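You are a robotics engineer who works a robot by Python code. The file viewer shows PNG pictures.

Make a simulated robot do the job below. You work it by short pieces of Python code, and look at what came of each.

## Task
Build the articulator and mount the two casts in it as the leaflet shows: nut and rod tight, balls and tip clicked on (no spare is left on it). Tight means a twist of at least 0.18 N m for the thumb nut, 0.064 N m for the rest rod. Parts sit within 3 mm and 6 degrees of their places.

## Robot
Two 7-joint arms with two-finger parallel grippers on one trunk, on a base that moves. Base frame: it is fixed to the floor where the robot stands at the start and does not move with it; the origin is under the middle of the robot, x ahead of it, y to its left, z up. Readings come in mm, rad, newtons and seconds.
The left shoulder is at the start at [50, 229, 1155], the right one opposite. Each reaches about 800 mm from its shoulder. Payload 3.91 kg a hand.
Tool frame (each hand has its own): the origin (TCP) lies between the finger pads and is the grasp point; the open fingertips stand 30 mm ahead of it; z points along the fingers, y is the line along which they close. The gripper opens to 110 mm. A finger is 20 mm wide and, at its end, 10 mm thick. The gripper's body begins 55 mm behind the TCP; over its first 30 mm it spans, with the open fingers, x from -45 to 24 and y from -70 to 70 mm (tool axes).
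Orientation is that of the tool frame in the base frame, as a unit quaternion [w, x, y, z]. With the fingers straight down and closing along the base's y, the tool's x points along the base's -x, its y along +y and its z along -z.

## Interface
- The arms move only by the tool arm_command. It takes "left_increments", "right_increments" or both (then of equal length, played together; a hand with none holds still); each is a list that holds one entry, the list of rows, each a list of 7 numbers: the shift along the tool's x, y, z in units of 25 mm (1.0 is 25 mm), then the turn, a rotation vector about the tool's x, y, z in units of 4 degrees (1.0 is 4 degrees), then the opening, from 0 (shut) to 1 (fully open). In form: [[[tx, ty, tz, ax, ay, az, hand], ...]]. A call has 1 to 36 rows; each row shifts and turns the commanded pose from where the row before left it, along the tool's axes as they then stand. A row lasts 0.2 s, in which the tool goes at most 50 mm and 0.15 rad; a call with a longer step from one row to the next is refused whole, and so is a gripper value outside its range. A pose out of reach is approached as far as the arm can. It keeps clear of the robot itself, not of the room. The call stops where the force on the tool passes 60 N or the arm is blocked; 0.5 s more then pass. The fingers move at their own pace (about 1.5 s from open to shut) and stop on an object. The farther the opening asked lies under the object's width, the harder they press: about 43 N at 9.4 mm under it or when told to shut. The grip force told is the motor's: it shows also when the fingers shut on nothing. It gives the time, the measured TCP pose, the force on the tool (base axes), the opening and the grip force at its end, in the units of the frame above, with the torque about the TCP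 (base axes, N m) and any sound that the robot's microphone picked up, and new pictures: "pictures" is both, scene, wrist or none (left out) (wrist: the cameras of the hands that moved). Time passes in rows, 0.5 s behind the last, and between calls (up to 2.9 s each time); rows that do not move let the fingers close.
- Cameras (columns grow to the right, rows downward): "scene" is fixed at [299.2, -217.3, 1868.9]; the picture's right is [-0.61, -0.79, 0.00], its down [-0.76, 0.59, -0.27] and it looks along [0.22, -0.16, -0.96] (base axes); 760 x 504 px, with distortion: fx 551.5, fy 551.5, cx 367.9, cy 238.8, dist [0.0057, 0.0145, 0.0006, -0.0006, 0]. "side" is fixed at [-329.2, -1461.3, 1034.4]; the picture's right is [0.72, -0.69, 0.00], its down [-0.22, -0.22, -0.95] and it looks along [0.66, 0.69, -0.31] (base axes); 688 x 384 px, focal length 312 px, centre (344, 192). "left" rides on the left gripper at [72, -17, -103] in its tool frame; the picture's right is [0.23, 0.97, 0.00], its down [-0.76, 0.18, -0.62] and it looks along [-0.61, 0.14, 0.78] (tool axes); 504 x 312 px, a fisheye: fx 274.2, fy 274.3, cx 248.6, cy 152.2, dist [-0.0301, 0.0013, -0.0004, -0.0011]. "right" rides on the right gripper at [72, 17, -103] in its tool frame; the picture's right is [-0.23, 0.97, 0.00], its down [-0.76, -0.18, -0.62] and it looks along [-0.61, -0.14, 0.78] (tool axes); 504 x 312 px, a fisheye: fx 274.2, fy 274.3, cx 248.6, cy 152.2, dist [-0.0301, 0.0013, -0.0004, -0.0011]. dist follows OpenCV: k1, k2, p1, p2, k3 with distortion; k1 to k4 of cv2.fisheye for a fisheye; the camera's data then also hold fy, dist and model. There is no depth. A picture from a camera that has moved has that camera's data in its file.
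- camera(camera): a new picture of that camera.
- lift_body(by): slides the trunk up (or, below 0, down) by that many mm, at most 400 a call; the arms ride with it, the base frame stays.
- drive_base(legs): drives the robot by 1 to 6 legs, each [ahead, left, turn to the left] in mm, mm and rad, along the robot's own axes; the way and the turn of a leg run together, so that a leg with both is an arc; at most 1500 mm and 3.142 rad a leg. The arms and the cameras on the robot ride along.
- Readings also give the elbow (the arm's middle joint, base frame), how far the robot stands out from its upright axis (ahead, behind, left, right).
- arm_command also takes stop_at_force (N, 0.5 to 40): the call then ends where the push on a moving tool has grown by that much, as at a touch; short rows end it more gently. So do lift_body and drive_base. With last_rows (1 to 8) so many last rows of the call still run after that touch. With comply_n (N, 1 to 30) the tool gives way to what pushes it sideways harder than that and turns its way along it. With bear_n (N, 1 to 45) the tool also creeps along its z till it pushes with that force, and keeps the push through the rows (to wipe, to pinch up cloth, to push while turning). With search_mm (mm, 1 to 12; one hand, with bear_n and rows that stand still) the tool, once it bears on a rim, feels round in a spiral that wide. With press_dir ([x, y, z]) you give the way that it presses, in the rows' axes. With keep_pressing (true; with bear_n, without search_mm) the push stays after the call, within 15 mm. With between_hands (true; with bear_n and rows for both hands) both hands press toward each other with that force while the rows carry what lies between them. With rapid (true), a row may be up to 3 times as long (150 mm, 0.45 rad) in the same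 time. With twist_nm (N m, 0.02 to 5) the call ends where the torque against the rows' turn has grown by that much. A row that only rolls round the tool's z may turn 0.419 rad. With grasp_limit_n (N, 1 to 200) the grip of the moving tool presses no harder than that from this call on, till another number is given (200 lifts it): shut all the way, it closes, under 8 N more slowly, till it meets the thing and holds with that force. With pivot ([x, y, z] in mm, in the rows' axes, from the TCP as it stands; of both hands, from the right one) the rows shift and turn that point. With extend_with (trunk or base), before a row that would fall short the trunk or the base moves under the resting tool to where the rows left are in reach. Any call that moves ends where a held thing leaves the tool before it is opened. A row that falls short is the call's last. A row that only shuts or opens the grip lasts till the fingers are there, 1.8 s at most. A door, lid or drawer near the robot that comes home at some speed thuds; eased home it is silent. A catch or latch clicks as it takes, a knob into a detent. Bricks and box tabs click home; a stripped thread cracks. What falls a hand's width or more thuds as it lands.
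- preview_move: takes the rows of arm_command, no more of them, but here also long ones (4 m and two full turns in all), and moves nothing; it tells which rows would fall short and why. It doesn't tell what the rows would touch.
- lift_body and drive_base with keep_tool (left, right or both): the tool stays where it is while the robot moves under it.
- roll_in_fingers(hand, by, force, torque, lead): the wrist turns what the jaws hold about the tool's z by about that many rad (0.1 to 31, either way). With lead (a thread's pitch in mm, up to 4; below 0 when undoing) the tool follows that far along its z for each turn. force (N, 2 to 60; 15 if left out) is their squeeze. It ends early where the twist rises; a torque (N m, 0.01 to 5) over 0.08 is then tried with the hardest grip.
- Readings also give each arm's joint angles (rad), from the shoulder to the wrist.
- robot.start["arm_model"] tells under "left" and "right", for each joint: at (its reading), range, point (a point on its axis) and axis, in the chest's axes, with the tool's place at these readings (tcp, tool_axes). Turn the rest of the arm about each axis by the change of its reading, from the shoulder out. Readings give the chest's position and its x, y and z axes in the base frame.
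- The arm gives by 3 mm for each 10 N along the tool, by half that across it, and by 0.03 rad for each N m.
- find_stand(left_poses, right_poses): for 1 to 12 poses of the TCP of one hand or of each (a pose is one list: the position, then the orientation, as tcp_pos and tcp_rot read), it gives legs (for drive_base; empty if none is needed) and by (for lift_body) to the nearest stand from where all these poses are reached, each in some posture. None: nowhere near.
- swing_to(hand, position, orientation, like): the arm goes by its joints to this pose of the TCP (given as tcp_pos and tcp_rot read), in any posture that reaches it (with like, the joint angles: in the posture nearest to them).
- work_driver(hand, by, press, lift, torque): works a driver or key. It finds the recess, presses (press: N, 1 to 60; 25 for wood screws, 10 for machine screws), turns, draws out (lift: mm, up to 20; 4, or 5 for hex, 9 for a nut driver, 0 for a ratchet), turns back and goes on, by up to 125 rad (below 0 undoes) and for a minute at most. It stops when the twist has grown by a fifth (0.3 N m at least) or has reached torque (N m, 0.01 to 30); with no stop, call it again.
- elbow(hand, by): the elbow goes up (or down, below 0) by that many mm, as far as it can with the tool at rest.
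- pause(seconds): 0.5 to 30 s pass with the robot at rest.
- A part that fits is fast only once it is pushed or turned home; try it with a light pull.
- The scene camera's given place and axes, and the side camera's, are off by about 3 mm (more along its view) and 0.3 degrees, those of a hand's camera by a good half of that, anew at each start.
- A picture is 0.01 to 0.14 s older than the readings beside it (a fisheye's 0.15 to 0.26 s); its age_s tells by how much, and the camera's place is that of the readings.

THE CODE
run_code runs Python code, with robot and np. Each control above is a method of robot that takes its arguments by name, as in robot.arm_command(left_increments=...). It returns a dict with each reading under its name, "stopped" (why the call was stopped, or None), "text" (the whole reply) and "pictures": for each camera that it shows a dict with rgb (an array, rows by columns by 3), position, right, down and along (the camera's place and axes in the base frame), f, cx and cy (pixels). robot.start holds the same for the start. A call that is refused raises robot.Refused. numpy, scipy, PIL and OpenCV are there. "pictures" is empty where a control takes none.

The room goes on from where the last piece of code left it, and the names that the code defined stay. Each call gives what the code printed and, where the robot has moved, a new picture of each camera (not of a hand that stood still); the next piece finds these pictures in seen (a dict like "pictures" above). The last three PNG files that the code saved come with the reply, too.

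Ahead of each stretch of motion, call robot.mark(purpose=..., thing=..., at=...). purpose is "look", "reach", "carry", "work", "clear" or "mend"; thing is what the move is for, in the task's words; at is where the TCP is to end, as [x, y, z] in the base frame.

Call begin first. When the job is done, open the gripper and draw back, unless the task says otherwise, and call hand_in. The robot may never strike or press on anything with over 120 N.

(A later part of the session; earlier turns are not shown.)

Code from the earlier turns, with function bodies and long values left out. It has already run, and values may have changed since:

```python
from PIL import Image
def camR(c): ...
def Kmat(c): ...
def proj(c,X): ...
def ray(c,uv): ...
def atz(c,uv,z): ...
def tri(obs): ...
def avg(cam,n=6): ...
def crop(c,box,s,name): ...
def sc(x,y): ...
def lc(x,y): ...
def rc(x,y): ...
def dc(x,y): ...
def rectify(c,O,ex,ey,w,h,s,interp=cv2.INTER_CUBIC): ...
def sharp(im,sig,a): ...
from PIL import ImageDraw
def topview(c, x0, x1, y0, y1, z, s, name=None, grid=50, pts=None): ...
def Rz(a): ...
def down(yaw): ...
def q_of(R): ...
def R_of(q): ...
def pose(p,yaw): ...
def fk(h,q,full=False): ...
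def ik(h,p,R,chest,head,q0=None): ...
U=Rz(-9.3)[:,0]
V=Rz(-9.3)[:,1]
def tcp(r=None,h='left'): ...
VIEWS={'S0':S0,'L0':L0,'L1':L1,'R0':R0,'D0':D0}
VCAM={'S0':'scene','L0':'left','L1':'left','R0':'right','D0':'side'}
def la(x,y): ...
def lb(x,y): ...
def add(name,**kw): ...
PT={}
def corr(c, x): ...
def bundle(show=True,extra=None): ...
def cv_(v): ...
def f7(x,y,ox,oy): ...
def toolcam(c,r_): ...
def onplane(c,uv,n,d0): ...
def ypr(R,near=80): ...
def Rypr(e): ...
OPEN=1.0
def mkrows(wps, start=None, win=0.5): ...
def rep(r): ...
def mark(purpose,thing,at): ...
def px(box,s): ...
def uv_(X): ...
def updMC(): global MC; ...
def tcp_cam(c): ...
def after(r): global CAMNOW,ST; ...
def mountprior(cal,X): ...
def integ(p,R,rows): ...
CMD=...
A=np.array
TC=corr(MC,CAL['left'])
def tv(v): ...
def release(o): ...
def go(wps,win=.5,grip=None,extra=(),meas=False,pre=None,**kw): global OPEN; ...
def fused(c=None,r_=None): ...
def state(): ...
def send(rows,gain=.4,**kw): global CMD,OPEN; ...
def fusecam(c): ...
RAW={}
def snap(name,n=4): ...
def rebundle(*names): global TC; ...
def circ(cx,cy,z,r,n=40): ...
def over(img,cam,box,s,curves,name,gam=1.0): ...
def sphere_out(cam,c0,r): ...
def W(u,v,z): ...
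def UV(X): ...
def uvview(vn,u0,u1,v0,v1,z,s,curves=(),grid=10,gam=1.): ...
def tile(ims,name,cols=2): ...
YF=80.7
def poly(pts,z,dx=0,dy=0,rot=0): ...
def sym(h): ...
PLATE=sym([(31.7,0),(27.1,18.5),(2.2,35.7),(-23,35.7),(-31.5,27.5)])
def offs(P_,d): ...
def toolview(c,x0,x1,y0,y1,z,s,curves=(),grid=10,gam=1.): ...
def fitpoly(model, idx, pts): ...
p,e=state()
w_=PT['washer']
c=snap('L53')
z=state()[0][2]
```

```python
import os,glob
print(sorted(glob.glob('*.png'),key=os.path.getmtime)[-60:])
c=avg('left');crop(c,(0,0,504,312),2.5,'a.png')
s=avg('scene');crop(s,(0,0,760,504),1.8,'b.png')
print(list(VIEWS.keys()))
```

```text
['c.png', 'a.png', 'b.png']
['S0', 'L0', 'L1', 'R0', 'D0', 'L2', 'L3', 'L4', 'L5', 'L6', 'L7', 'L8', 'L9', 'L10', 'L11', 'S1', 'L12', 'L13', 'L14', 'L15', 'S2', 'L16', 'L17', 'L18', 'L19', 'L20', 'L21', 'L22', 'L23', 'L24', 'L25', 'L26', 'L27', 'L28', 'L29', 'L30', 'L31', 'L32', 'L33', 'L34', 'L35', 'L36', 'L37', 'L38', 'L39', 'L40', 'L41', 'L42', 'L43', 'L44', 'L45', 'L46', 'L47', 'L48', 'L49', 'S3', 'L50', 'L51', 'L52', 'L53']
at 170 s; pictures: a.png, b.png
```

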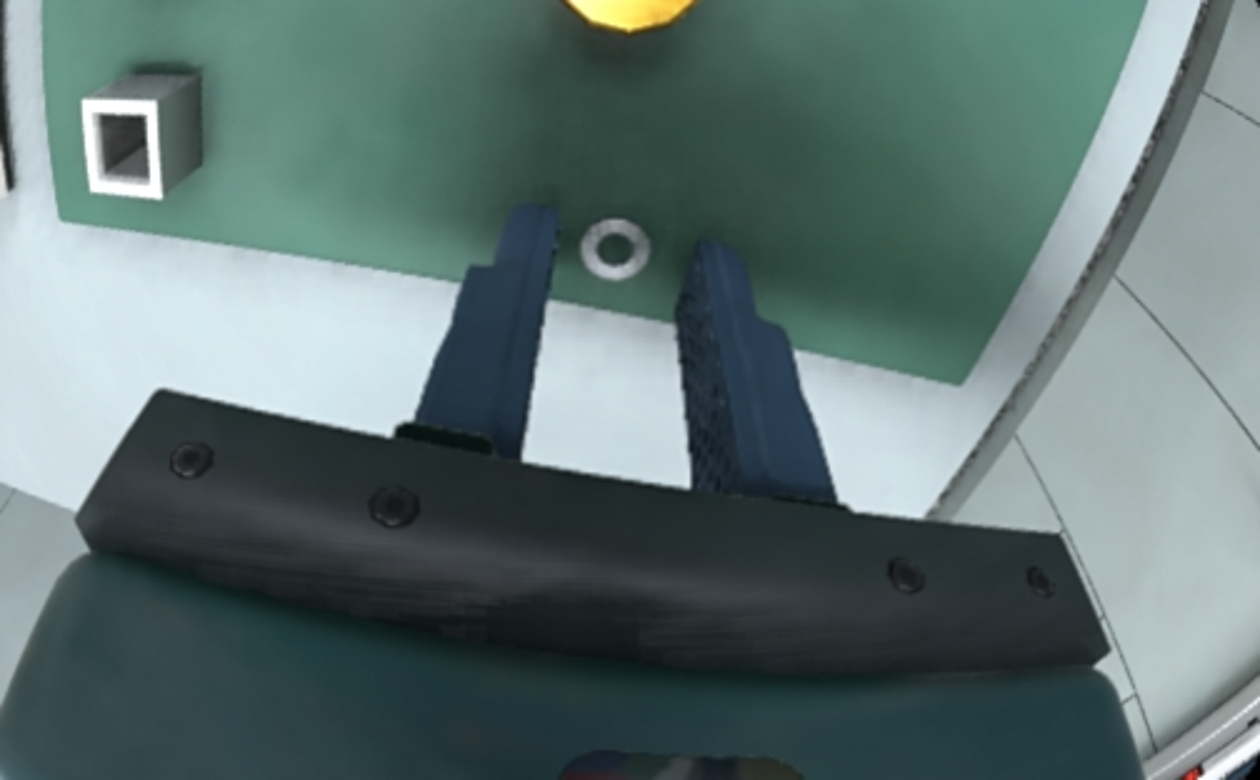

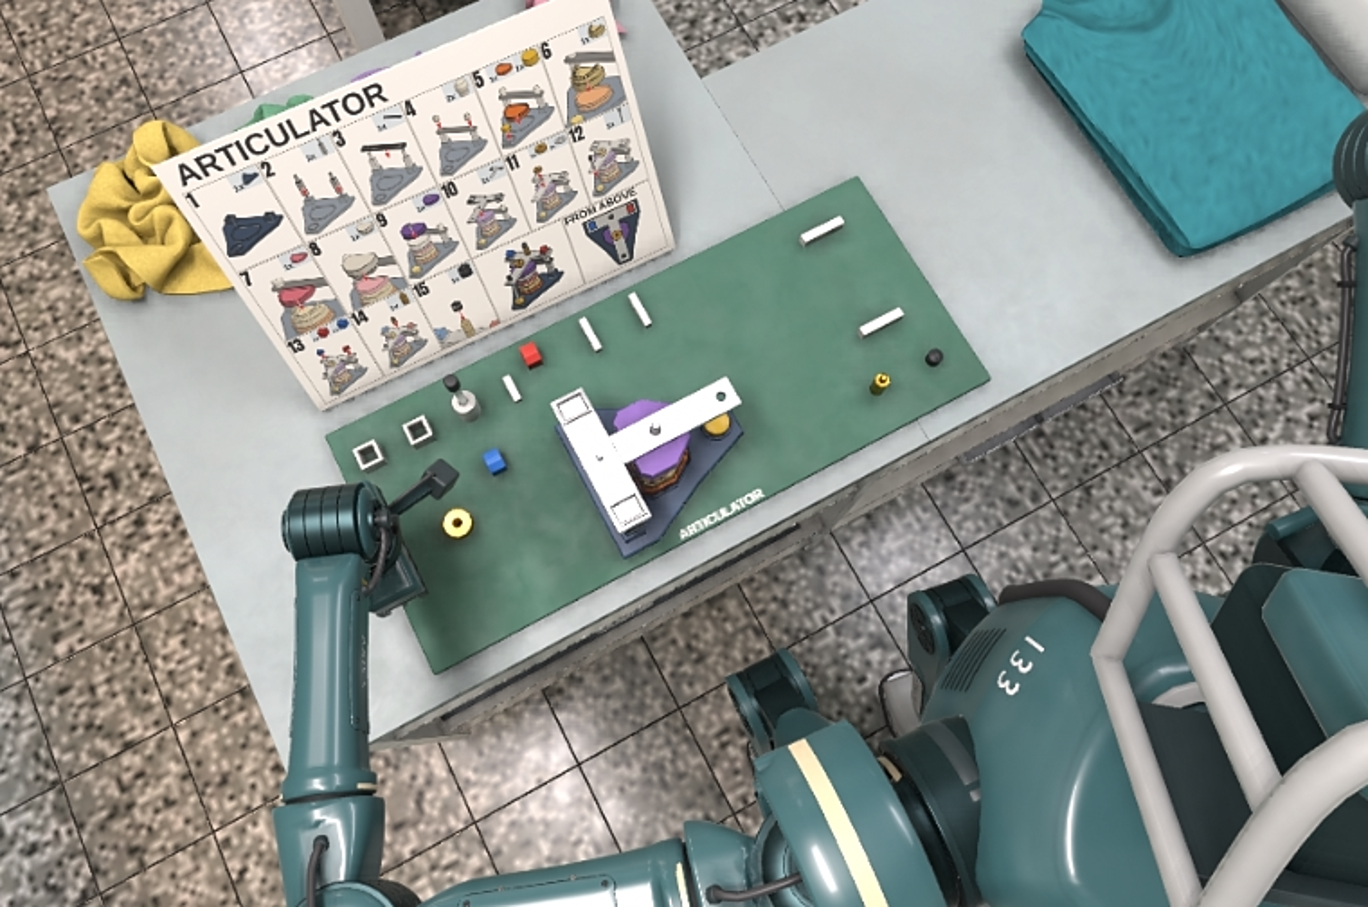

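```python
p,e=state()
tgt=p+tv([-0.4,-1.2,0]);tgt[2]=897.2
mark('reach','washer',[tgt[0],tgt[1],898])
r=go([(np.r_[tgt[:2],901.5],80.7,14),(tgt,80.7,5)],meas=True,stop_at_force=2,win=.3)
print(r['text'])
c=avg('left');crop(c,(170,40,330,160),6,'a.png')
```

```text
t 171.8 stop None pos [ 568.2 -103.8  896.9] ypr [ 8.092e+01 -7.000e-02  9.000e-02] F [0.2, 0.0, -1.1] T [0.0, -0.01, -0.05] open 28.4 grip 0.0 q [ 1.34  1.4  -1.51  1.66 -1.63  1.4  -1.19]
   >> ["left joints allow a turn about the tool's z of: [1.745, -4.189]"]
   by cam [ 567.85 -102.79  897.37] [ 8.094e+01 -5.000e-02  1.000e-02]
   meas-cmd [-1.06 -1.27 -0.69] [0.14 0.05 0.16]
time: 171.8
left_tcp_pos: [568.2, -103.8, 896.9]
left_tcp_rot: [0.0, -0.649, 0.761, 0.001]
left_ft_force: [0.2, 0.0, -1.1]
left_torque: [0.0, -0.01, -0.05]
left_opening: 28.4
left_grasp_force: 0.0
left_joint angles: [1.335, 1.4, -1.51, 1.665, -1.628, 1.405, -1.192]
left_elbow: [303.6, 28.1, 1140.6]
right_tcp_pos: [52.9, -1042.3, 1124.5]
right_tcp_rot: [0.0, 0.133, 0.991, 0.0]
right_ft_force: [0.8, 0.2, 0.1]
right_torque: [0.01, -0.01, -0.03]
right_opening: 109.9
right_grasp_force: 0.0
right_joint angles: [1.977, 0.227, 1.239, 1.871, 1.122, 1.663, 0.955]
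right_elbow: [274.1, -837.8, 1277.4]
left joints allow a turn about the tool's z of: [1.745, -4.189]
trunk travel left (down, up): [-375.0, 128.0]
robot x, y, heading: [47.8, -447.0, -0.268]
stands out: [469.0, 295.0, 586.0, 641.0]
chest position: [47.0, -448.1, 1154.0]
chest axes: [[0.964, -0.2657, 0.0001], [0.2657, 0.964, 0.0], [-0.0001, 0.0, 1.0]]
at 172 s; pictures: scene, left, side, a.png
```

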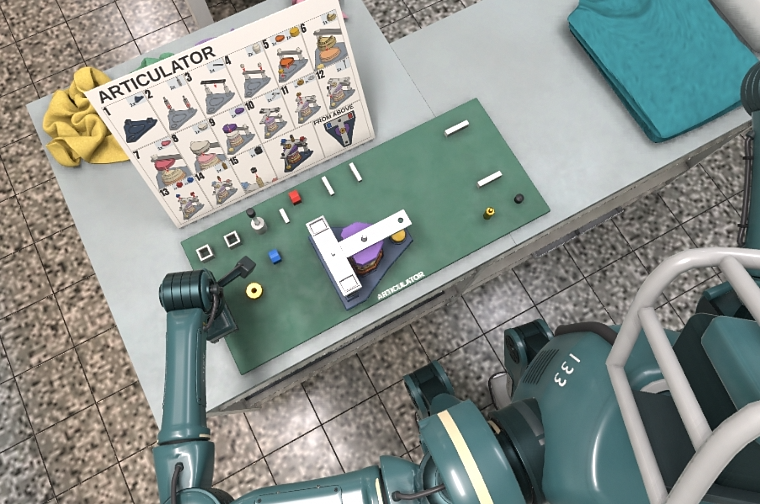

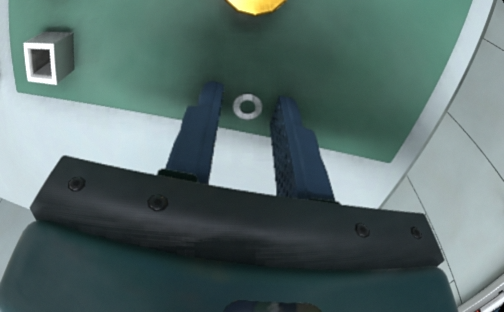

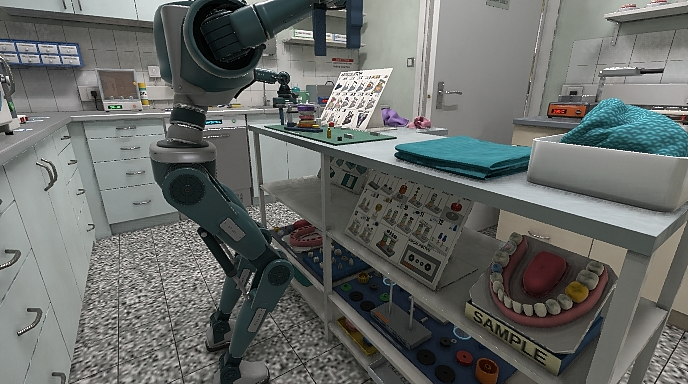

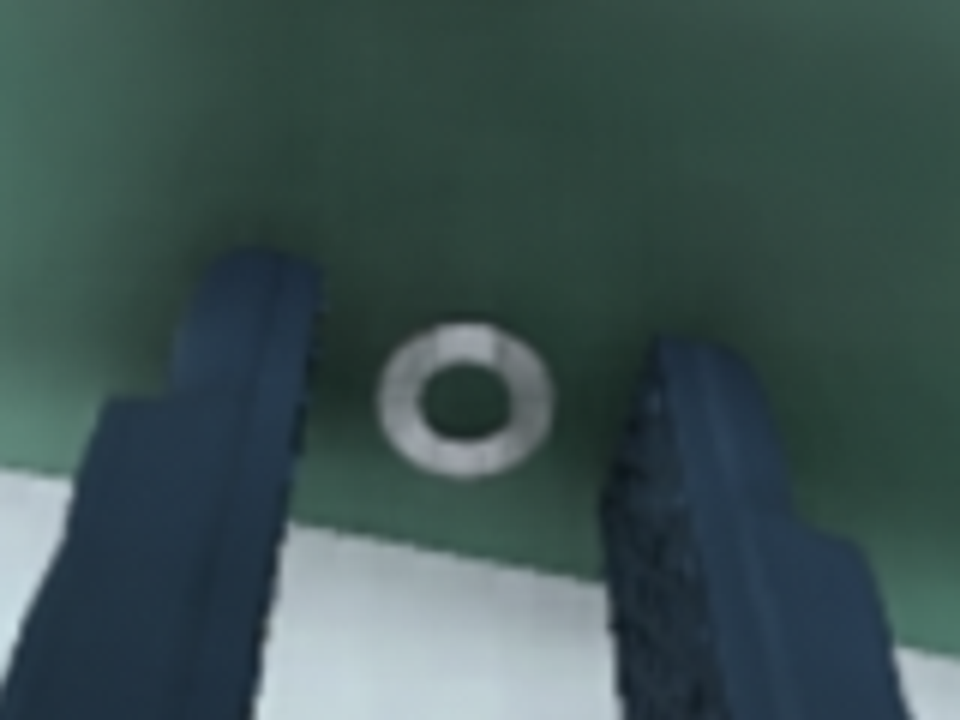

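```python
snap('L54')
P=px((170,40),6)
for z in (28.5,29.5,30.5):
    X=atz(TC,A([P(377,400),P(556,398),P(466,322),P(465,478),P(466,400)]),z);print(z,X.round(2),np.linalg.norm(X[0]-X[1]))
add('washer',L54=P(466,400));rebundle('washer');print(PT['washer'])
```

```text
28.5 [[-1.93 -8.21 28.5 ]
 [ 1.98  7.69 28.5 ]
 [ 7.7  -2.07 28.5 ]
 [-8.36  1.53 28.5 ]
 [-0.11 -0.27 28.5 ]] 16.364985801667054
29.5 [[-2.49 -8.15 29.5 ]
 [ 1.45  7.87 29.5 ]
 [ 7.21 -1.96 29.5 ]
 [-8.97  1.67 29.5 ]
 [-0.66 -0.15 29.5 ]] 16.48928454593164
30.5 [[-3.05e+00 -8.08e+00  3.05e+01]
 [ 9.20e-01  8.05e+00  3.05e+01]
 [ 6.72e+00 -1.85e+00  3.05e+01]
 [-9.58e+00  1.80e+00  3.05e+01]
 [-1.21e+00 -3.00e-02  3.05e+01]] 16.613583290196228
cam [  71.57  -16.15 -103.12] [[0.2267, 0.974, 0.0012], [-0.7583, 0.1773, -0.6274], [-0.6112, 0.1413, 0.7787]]
washer [ 568.1 -101.7  869.5] S0:0.1 L0:0.6 L1:0.2 L4:0.3 L6:0.2 L8:0.2 L12:0.1 L15:0.1 L19:0.3 L54:0.3
[ 568.12958363 -101.66239938  869.47880706]
at 172 s; pictures: none, as the robot has not moved
```

```python
o=OPEN
rows=[[0,0,0.6/25,0,0,0,o]]*5
r=send(rows,stop_at_force=1.5)
print(r['stopped'])
```

```text
t 172.8 stop stopped in row 2 (left hand): the force on the tool changed by as much as was asked; the commanded pose now lies on the row's line, as far along as the tool got pos [ 568.2 -103.9  896.9] ypr [ 8.092e+01 -7.000e-02  9.000e-02] F [-0.3, -0.9, 0.4] T [0.03, 0.0, 0.0] open 28.4 grip 0.0 q [ 1.34  1.4  -1.51  1.66 -1.63  1.4  -1.19]
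   >> ["left joints allow a turn about the tool's z of: [1.745, -4.189]", "stopped in row 2 (left hand): the force on the tool changed by as much as was asked; the commanded pose now lies on the row's line, as far along as the tool got"]
   by cam [ 567.85 -102.91  897.35] [ 8.093e+01 -5.000e-02  2.000e-02]
stopped in row 2 (left hand): the force on the tool changed by as much as was asked; the commanded pose now lies on the row's line, as far along as the tool got
at 173 s; pictures: scene, side
```

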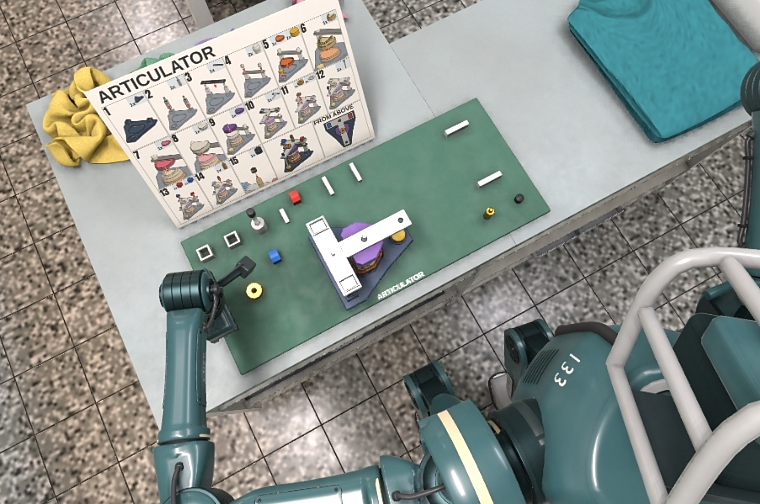

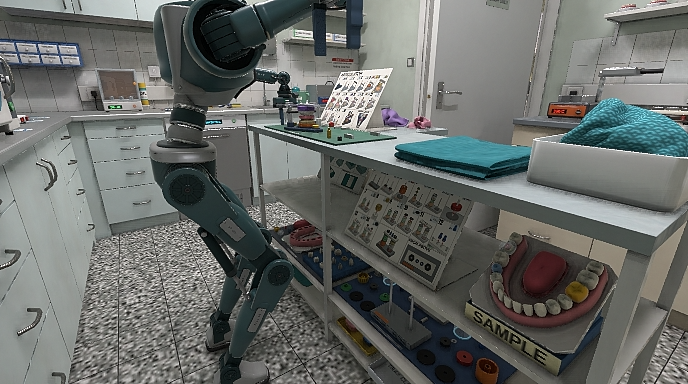

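```python
r=send([release(0)],grasp_limit_n=20)
c=avg('left');crop(c,(170,40,330,160),6,'a.png')
```

```text
t 174.0 stop None pos [ 568.2 -103.9  896.9] ypr [ 8.092e+01 -7.000e-02  9.000e-02] F [-0.9, 0.9, 0.2] T [-0.05, 0.01, 0.02] open 14.8 grip 20.6 q [ 1.34  1.4  -1.51  1.66 -1.63  1.4  -1.19]
   >> ['left_mean force: [0.02, 0.03, 0.23]', "left joints allow a turn about the tool's z of: [1.745, -4.189]"]
   by cam [ 567.85 -102.93  897.35] [ 8.093e+01 -5.000e-02  2.000e-02]
   meas-cmd [ 0.   -0.01 -0.01] [ 0. -0.  0.]
at 174 s; pictures: scene, left, side, a.png
```

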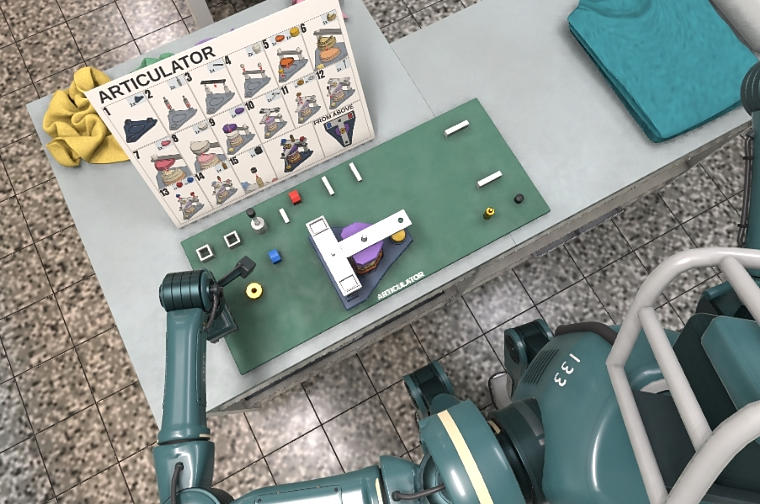

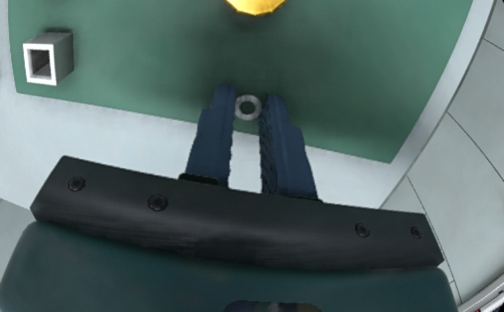

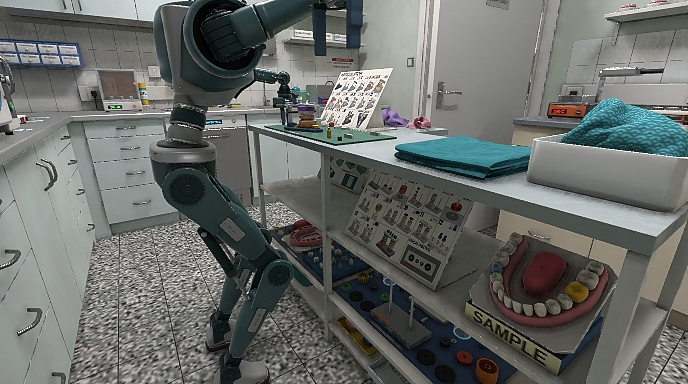

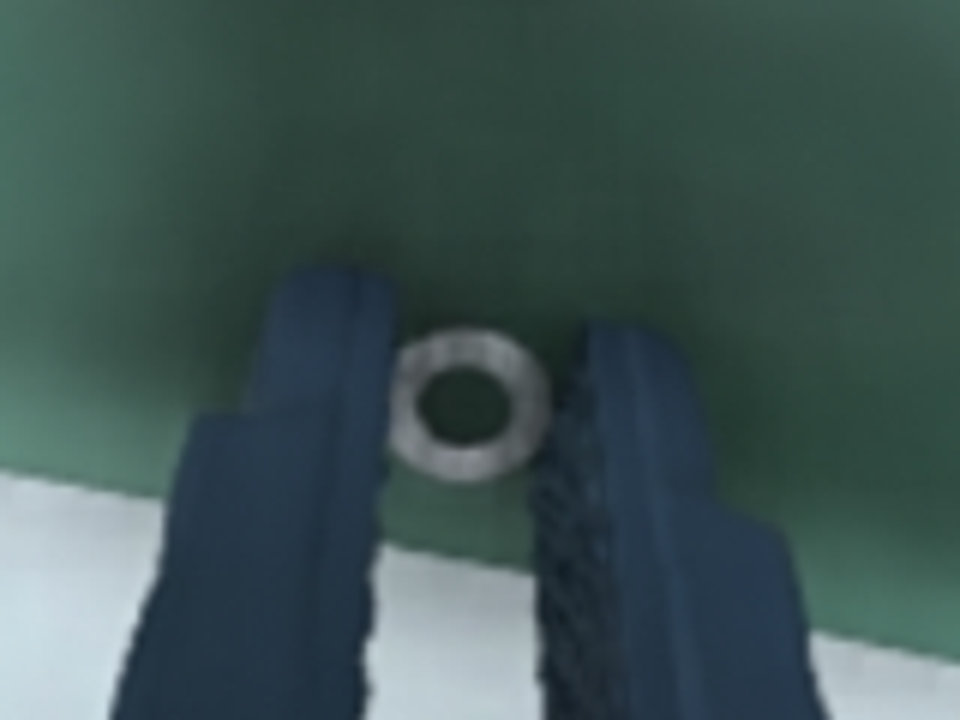

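```python
print({k:UV(v).round(1).tolist() for k,v in PT.items() if 'tud' in k or 'arm' in k.lower()})
p,e=state()
tgt=W(0,-57.7,1028)-tv([-0.6,-0.3,0])
mark('carry','washer',[tgt[0],tgt[1],1008.5])
r=go([(p+[0,0,25],80.7,70),(W(16,150,1020),80.7,190),(W(6,30,1045),80.7,200),(tgt+[0,0,12],80.7,170),(tgt,80.7,50)])
c=snap('L55');crop(RAW['L55'],(170,20,330,140),6,'a.png')
```

```text
{'armH1': [[10.8, -340.4, 890.4]], 'armH2': [[81.3, -340.9, 889.7]], 'armS': [[140.6, -342.2, 893.1]], 'stud': [[-37.9, -224.4, 907.4]]}
t 177.3 stop None pos [ 501.8 -369.3 1027.6] ypr [80.99  0.    0.  ] F [0.2, 0.2, -0.4] T [0.01, -0.03, -0.02] open 14.7 grip 20.4 q [ 1.58  0.86 -1.38  1.95 -1.49  1.76 -0.36]
   >> ["left joints allow a turn about the tool's z of: [2.618, -3.316]"]
   by cam [ 502.24 -369.33 1028.14] [ 8.103e+01 -3.000e-02 -6.000e-02]
   meas-cmd [-0.35 -0.14  0.14] [ 0.33 -0.03 -0.06]
at 177 s; pictures: scene, left, side, a.png
```

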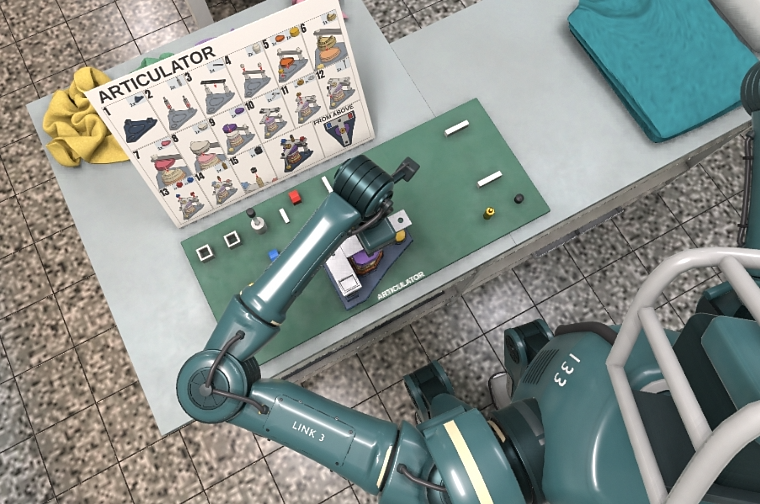

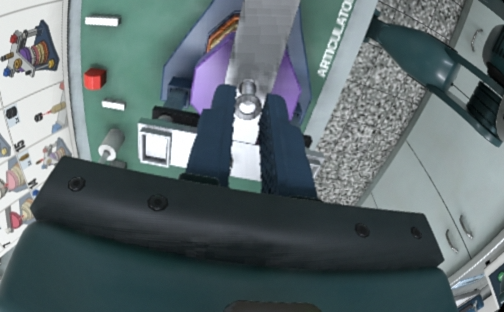

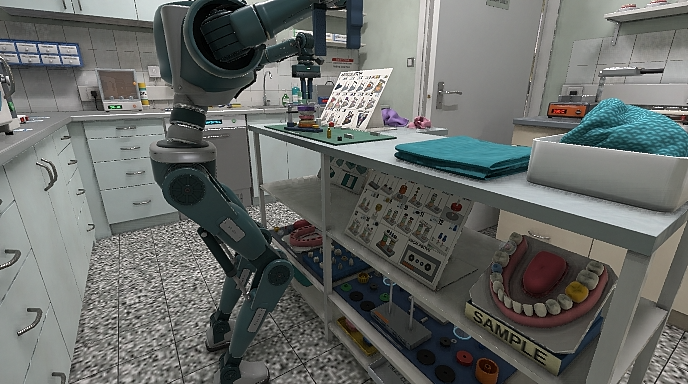

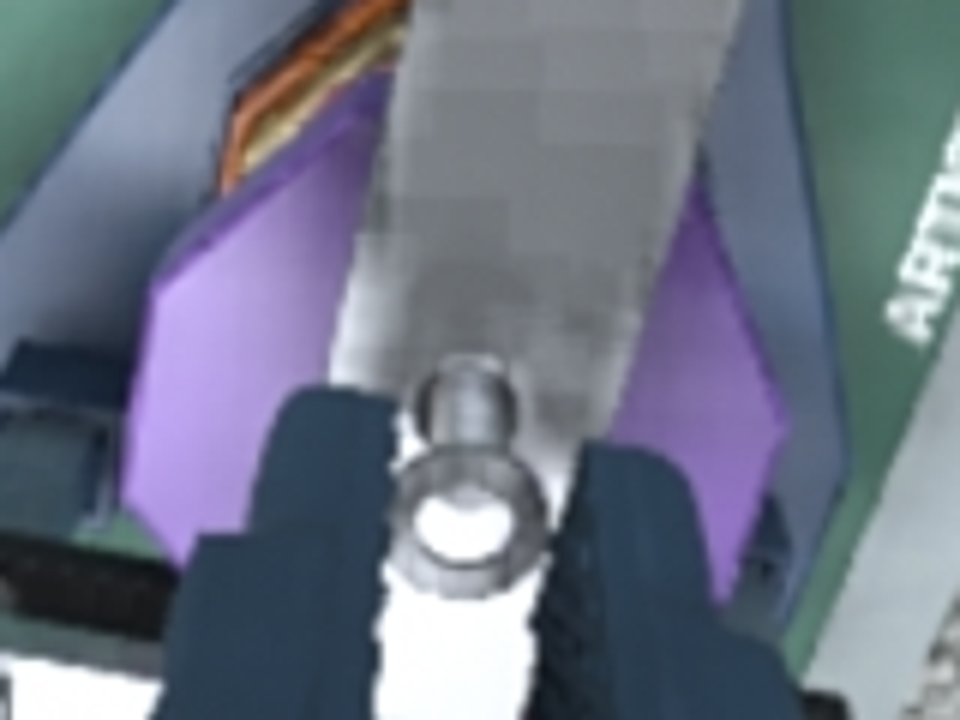

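```python
p,e=state();print(p,e)
zt=p[2]-993;zb=p[2]-978.3
c=RAW['L55']
box=(225,68,275,128)
sx,sy=-0.6,-0.3
over(c,TC,box,14,[circ(-0.6,-0.3,28.5,8),circ(-0.6,-0.3,28.5,4.3),circ(sx,sy,zt+1,4),circ(sx,sy,zb,4),circ(sx,sy,zb,5.2)],'a.png',gam=1.3)
crop(c,box,14,'b.png')
# previous view of the stud without the washer
print([ (k,VIEWS[k]['position'].round(0)) for k in ['L50','L51','L52']])
crop(RAW['L52'],(200,20,320,140),7,'c.png')
```

```text
[ 502.23897591 -369.32716039 1028.14082659] [ 8.10320100e+01 -3.32943786e-02 -6.00132024e-02]
[('L50', array([ 511., -420., 1132.])), ('L51', array([ 510., -423., 1105.])), ('L52', array([ 511., -422., 1147.]))]
at 177 s; pictures: a.png, b.png, c.png
```

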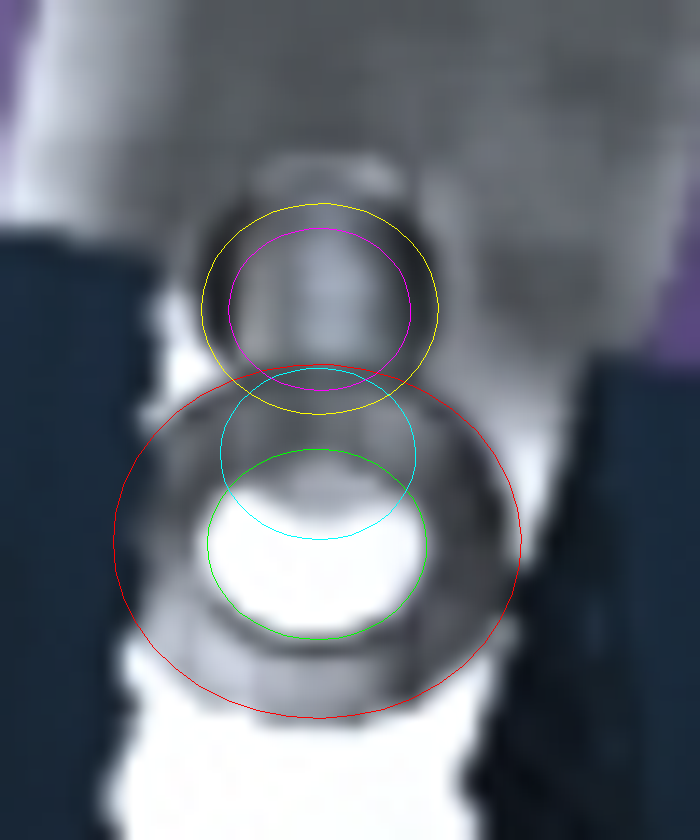

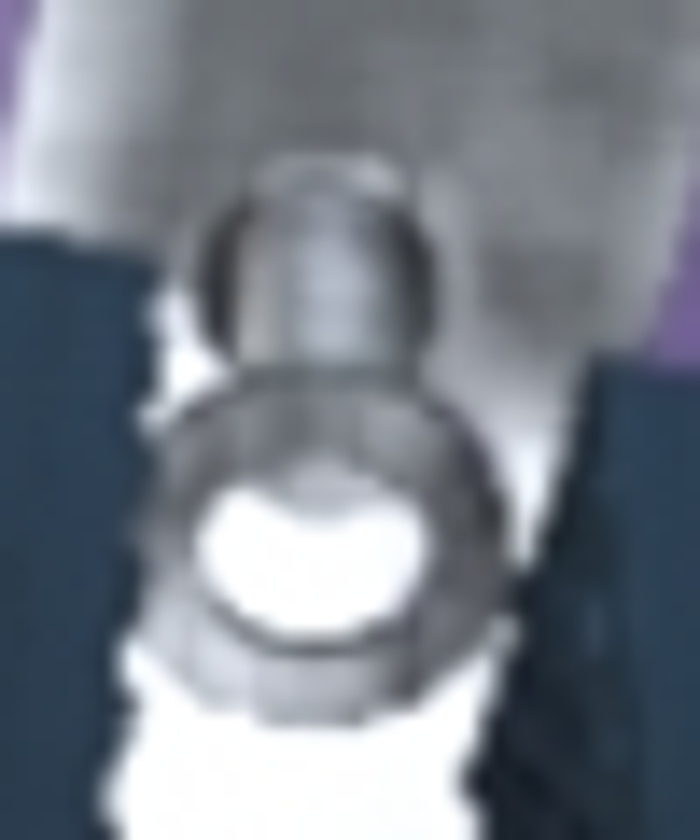

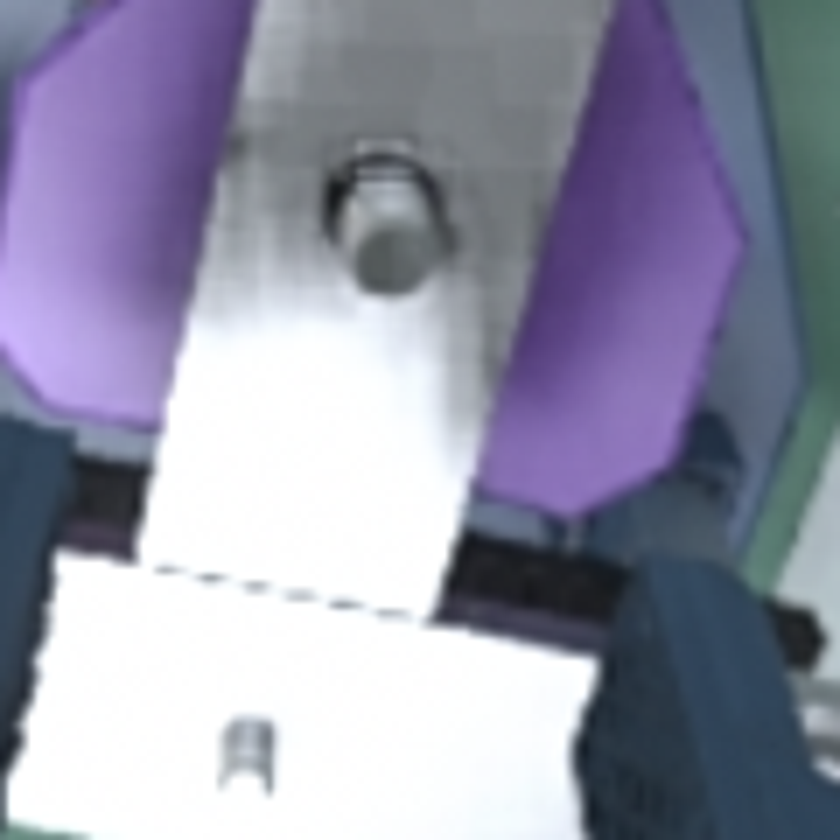

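```python
p,e=state()
t=p+tv([1.1,-0.2,0])
r=go([(np.r_[t[:2],1025],81,10),(np.r_[t[:2],1020],81,10),(np.r_[t[:2],1011],81,18),(np.r_[t[:2],1007],81,7)],meas=True,stop_at_force=3,win=.3)
c=snap('L56');crop(RAW['L56'],(200,60,300,140),9,'a.png')
```

```text
t 179.9 stop None pos [ 502.  -370.2 1008.8] ypr [ 8.092e+01 -7.000e-02  9.000e-02] F [0.3, 0.6, 2.0] T [0.04, 0.0, -0.01] open 14.7 grip 19.8 q [ 1.54  0.86 -1.4   1.96 -1.53  1.72 -0.36]
   >> ["left joints allow a turn about the tool's z of: [2.618, -3.316]"]
   by cam [ 502.44 -369.81 1008.4 ] [80.97 -0.11 -0.  ]
   meas-cmd [-0.01  0.56  1.48] [ 0.17 -0.13 -0.04]
at 180 s; pictures: scene, left, side, a.png
```

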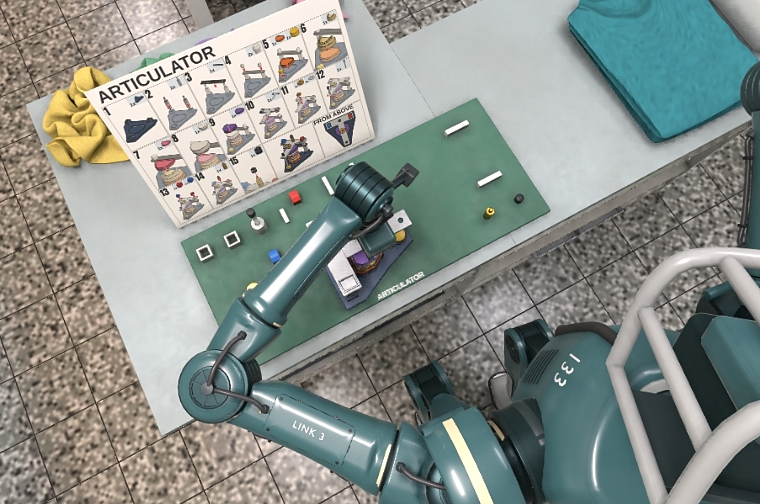

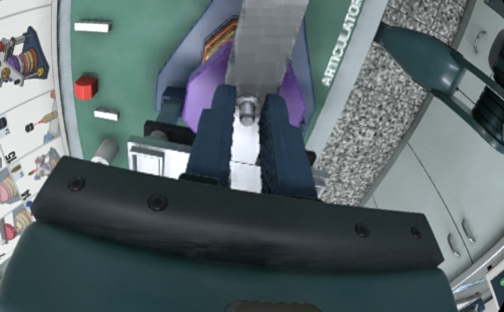

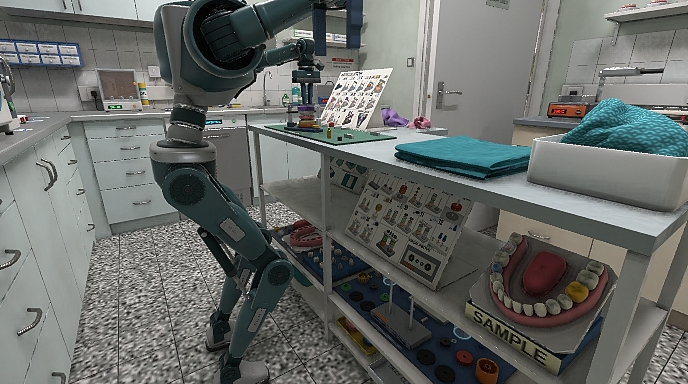

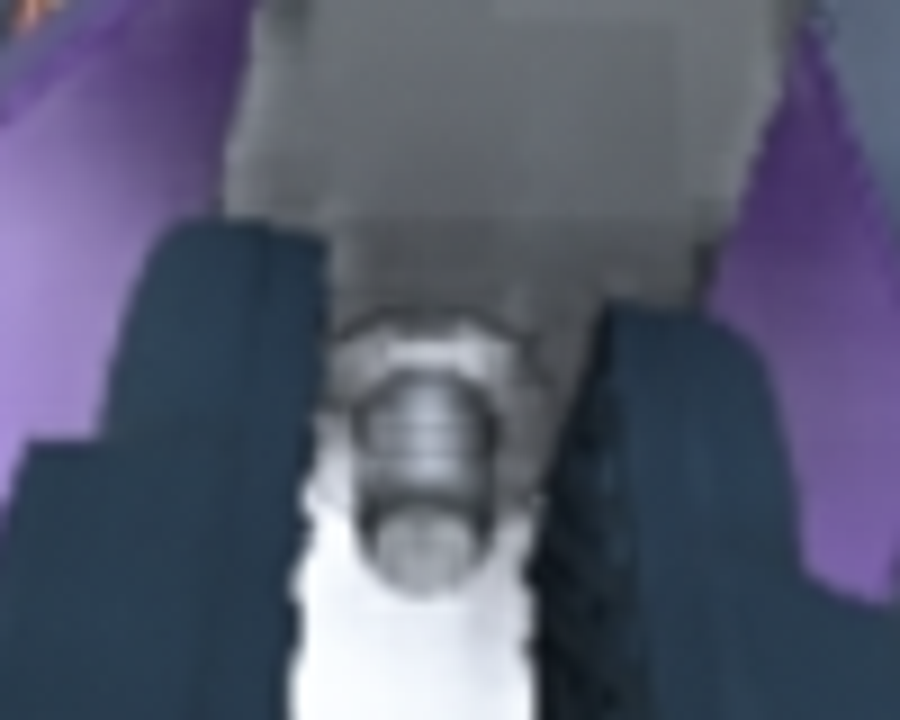

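```python
P=px((200,60),9)
add('studA',L56=P(425,548),L52=px((200,20),7)(392,259))
print(atz(cv_('L56'),A([P(425,548)]),993),UV(atz(cv_('L56'),A([P(425,548)]),993)))
rebundle('studA');print(UV(PT['studA']))
def viewsof(X,n=8,R=25,s=260,name='a.png',skip=(),cols=4,gam=1.):
    L=[]
    for k in VIEWS:
        if k in skip or VCAM[k]!='left': continue
        c=cv_(k);d=X-c['position']
        if d@c['along']<=0: continue
        uv=proj(c,X[None])[0]
        if 15<uv[0]<490 and 10<uv[1]<160: L.append((np.linalg.norm(d),k,uv))
    L.sort(key=lambda a:a[0]);ims=[]
    for d,k,uv in L[:n]:
        r_=R*274/d;im=Image.fromarray((255*(VIEWS[k]['rgb']/255.)**gam).astype(np.uint8)).transform((s,s),Image.EXTENT,(uv[0]+.5-r_,uv[1]+.5-r_,uv[0]+.5+r_,uv[1]+.5+r_),Image.BICUBIC)
        dd=X-cv_(k)['position'];ImageDraw.Draw(im).text((3,3),'%s d%.0f el%.0f'%(k,d,np.degrees(np.arcsin(-dd[2]/d))),fill=(255,0,255));ims.append(im)
    tile(ims,name,cols)
viewsof(PT['nut']-[0,0,8],n=12,s=300)
```

```text
[[ 502.92500365 -368.31271719  993.        ]] [[-1.02937315e-01 -5.73836188e+01  9.93000000e+02]]
cam [  71.54  -16.15 -103.12] [[0.2267, 0.974, 0.0012], [-0.7583, 0.1773, -0.6274], [-0.6112, 0.1413, 0.7787]]
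studA [ 503.4 -369.4  994.6] L56:0.1 L52:0.1
[[ 5.07696587e-01 -5.84287779e+01  9.94611570e+02]]
at 180 s; pictures: a.png
```

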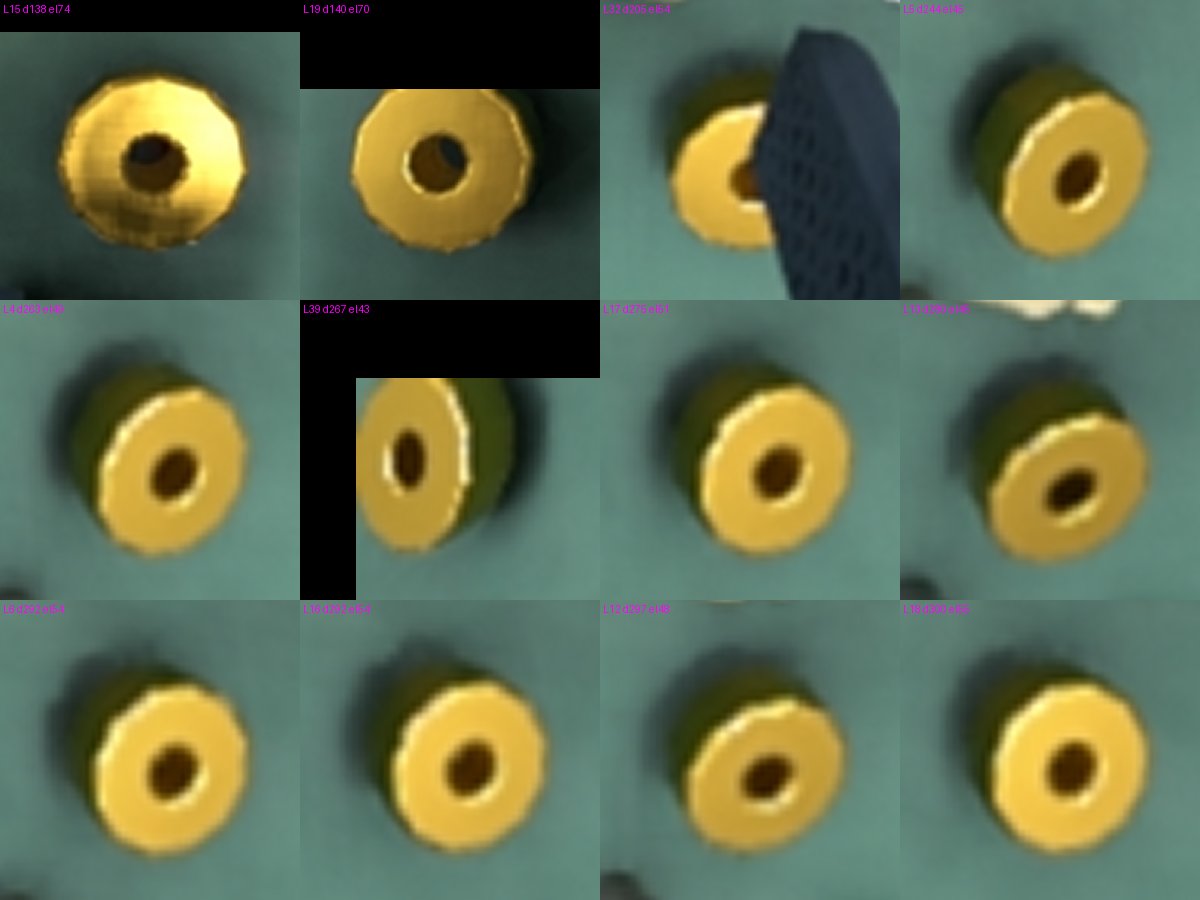

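```python
def polar_edge(vn,X,rmin,rmax,n,ch=lambda a:a[...,0].astype(float)):
    c=cv_(vn);from scipy.ndimage import map_coordinates
    th=np.radians(np.arange(0,360,2));rs=np.arange(rmin,rmax,.1);out=[]
    img=ch(c['rgb'])
    for t in th:
        Q=X+np.outer(rs,np.cos(t)*U+np.sin(t)*V);uv=proj(c,Q)
        v=map_coordinates(img,[uv[:,1],uv[:,0]],order=3,mode='nearest');g=-np.gradient(v)
        out.append(rs[np.argmax(g)] if uv[:,1].min()>1 else np.nan)
    out=A(out);m=np.isfinite(out)
    M=np.c_[np.ones(len(th)),np.cos(th),np.sin(th),np.cos(2*th),np.sin(2*th),np.cos(n*th),np.sin(n*th)]
    k=np.linalg.lstsq(M[m],out[m],rcond=None)[0]
    return k[:3].round(2),round(np.hypot(*k[5:]),2),round(np.degrees(np.arctan2(k[6],k[5]))/n,1)
for vn in ['L15','L19','L6','L4','L8']: print(vn,polar_edge(vn,PT['nut'],12,18,12))
u,v,z=UV(PT['nut'])[0]
tile([uvview(k,u-20,u+20,v-20,v+20,z,12) for k in ['L15','L19']],'a.png')
```

```text
L15 (array([13.93,  0.39, -0.13]), np.float64(0.28), np.float64(12.5))
L19 (array([14.1 ,  0.55,  0.57]), np.float64(0.21), np.float64(14.3))
L6 (array([14.1 ,  0.06,  0.03]), np.float64(0.12), np.float64(13.2))
L4 (array([14.13,  0.05, -0.12]), np.float64(0.19), np.float64(11.7))
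L8 (array([14.23,  0.12, -0.11]), np.float64(0.15), np.float64(-14.9))
at 180 s; pictures: a.png
```

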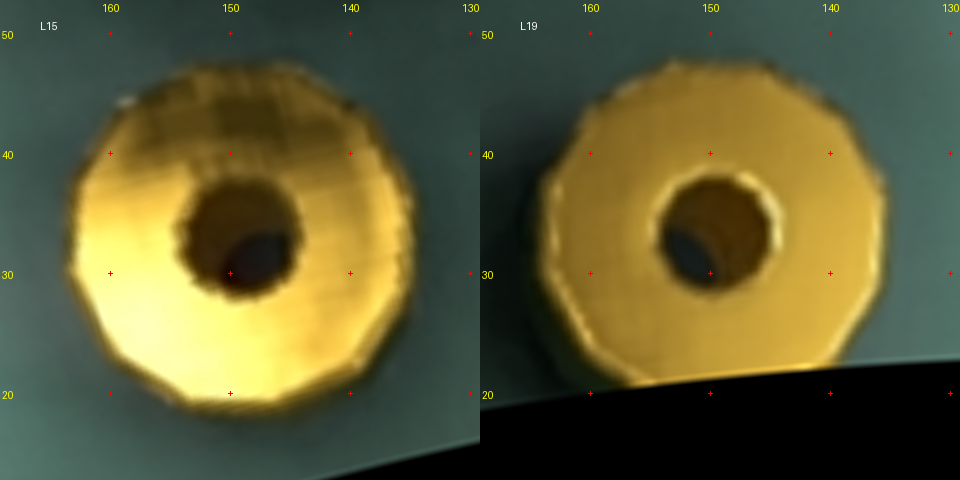

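```python
p,e=state()
n=PT['nut'].copy();n[:2]+=(0.2*U)[:2];n[2]=901.5
mark('reach','thumb nut',n)
r=go([(p+[0,0,24],81,70,26),(W(3,-30,1045),81,150,44),(W(22,100,1030),79,220),(n+[0,0,45],79,200),(n,79,60)],pre=26)
c=snap('L57');
p,e=state();zt=p[2]-883.6
over(RAW['L57'],TC,(190,60,310,170),7,[circ(0,0,zt,14.3),circ(0,0,zt,4.5)],'a.png')
```

```text
t 184.1 stop None pos [ 570.8 -169.5  901.6] ypr [ 7.904e+01  1.600e-01 -2.000e-02] F [0.4, -0.2, 0.4] T [0.02, -0.04, -0.03] open 44.2 grip 0.1 q [ 1.32  1.28 -1.47  1.73 -1.66  1.44 -1.04]
   >> ["left joints allow a turn about the tool's z of: [1.92, -4.014]"]
   by cam [ 570.14 -168.89  901.46] [ 7.907e+01  1.700e-01 -6.000e-02]
   meas-cmd [ 1.15  0.94 -0.04] [ 0.07  0.17 -0.06]
at 184 s; pictures: scene, left, side, a.png
```

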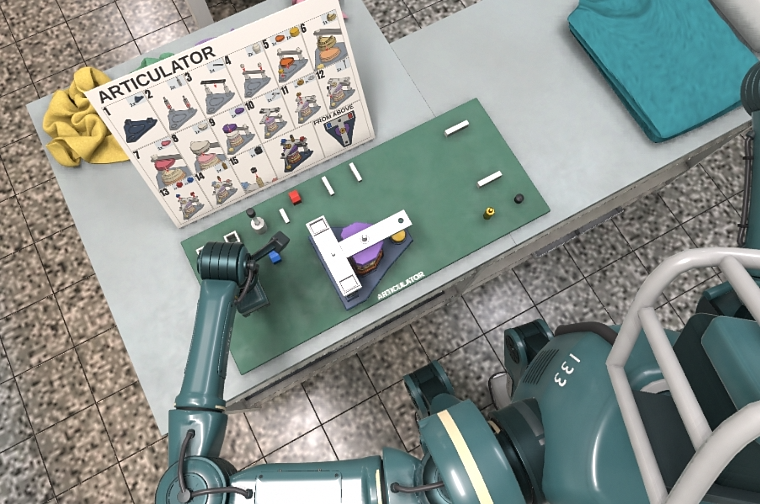

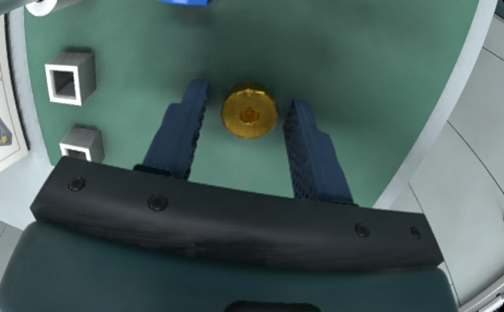

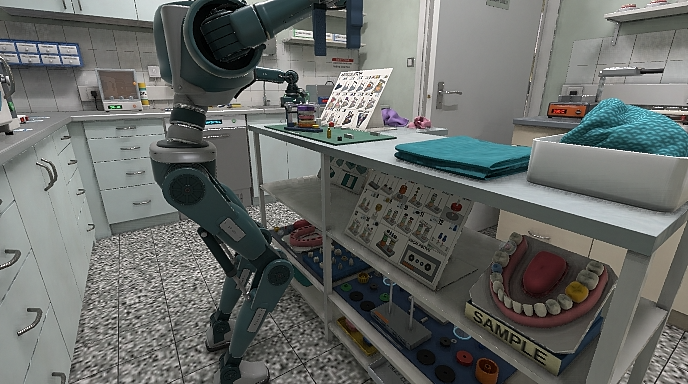

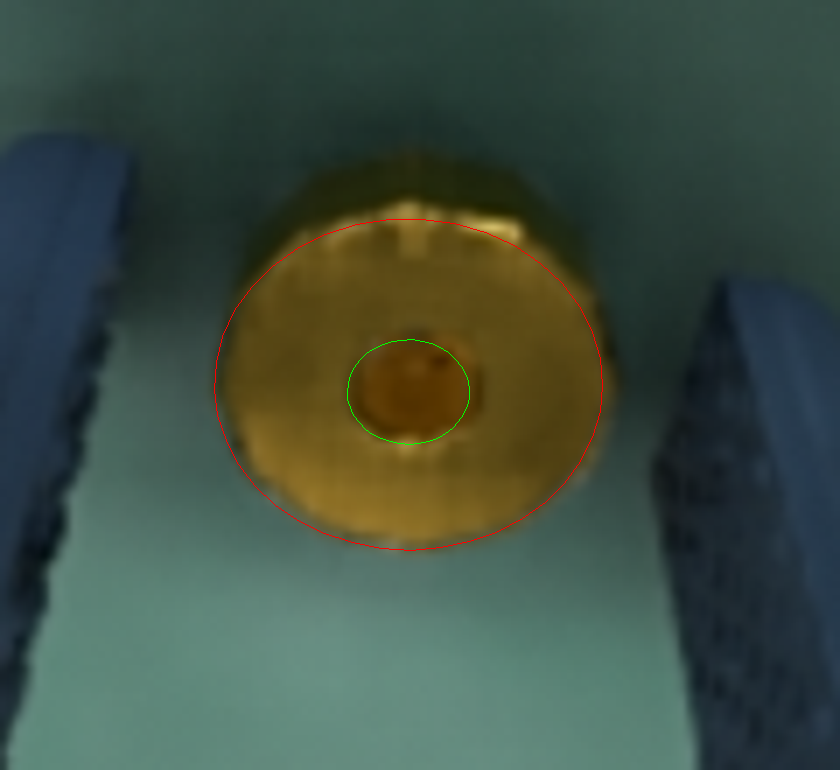

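```python
r=send([[0.3/25,0,0,0,0,0,0]],grasp_limit_n=25)
snap('L58')
p,e=state();ZN=p[2]-867.1   # nut's underside in the tool frame
print('underside',ZN)
over(RAW['L58'],TC,(190,60,310,170),7,[circ(0,0,ZN-16,14.3),circ(0,0,ZN-16,4.5),circ(0,0,ZN,14.3)],'a.png',gam=.7)
assert 24<r['left_opening']<30
t=W(0,-57.9,994+ZN+5)
mark('carry','thumb nut',[t[0],t[1],994+ZN])
r=go([(p+[0,0,25],79,80),(W(22,100,1020),79,190),(W(8,15,1050),79,200),(t+[0,0,12],79,160),(t,79,50)])
snap('L59');crop(RAW['L59'],(170,30,330,150),6,'b.png')
```

```text
t 185.4 stop None pos [ 569.2 -170.1  900.1] ypr [ 7.904e+01  1.600e-01 -2.000e-02] F [-0.4, -0.4, -0.1] T [0.0, 0.03, 0.02] open 27.2 grip 25.7 q [ 1.32  1.28 -1.47  1.73 -1.66  1.44 -1.04]
   >> ["left joints allow a turn about the tool's z of: [1.92, -4.014]"]
   by cam [ 569.1  -170.28  900.78] [ 7.911e+01  1.300e-01 -6.000e-02]
   meas-cmd [-0.29 -0.54 -0.7 ] [ 0.08  0.07 -0.04]
underside 33.68115046633204
t 188.3 stop None pos [ 503.4 -369.2 1031.2] ypr [ 7.872e+01 -3.000e-02 -3.200e-01] F [0.2, -0.3, -1.0] T [-0.01, 0.0, -0.01] open 27.2 grip 25.8 q [ 1.61  0.86 -1.38  1.95 -1.47  1.76 -0.4 ]
   >> ["left joints allow a turn about the tool's z of: [2.618, -3.316]"]
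   by cam [ 503.32 -368.78 1031.71] [78.67  0.   -0.26]
   meas-cmd [ 0.38  0.06 -0.97] [-0.33  0.   -0.26]
at 188 s; pictures: scene, left, side, a.png, b.png
```

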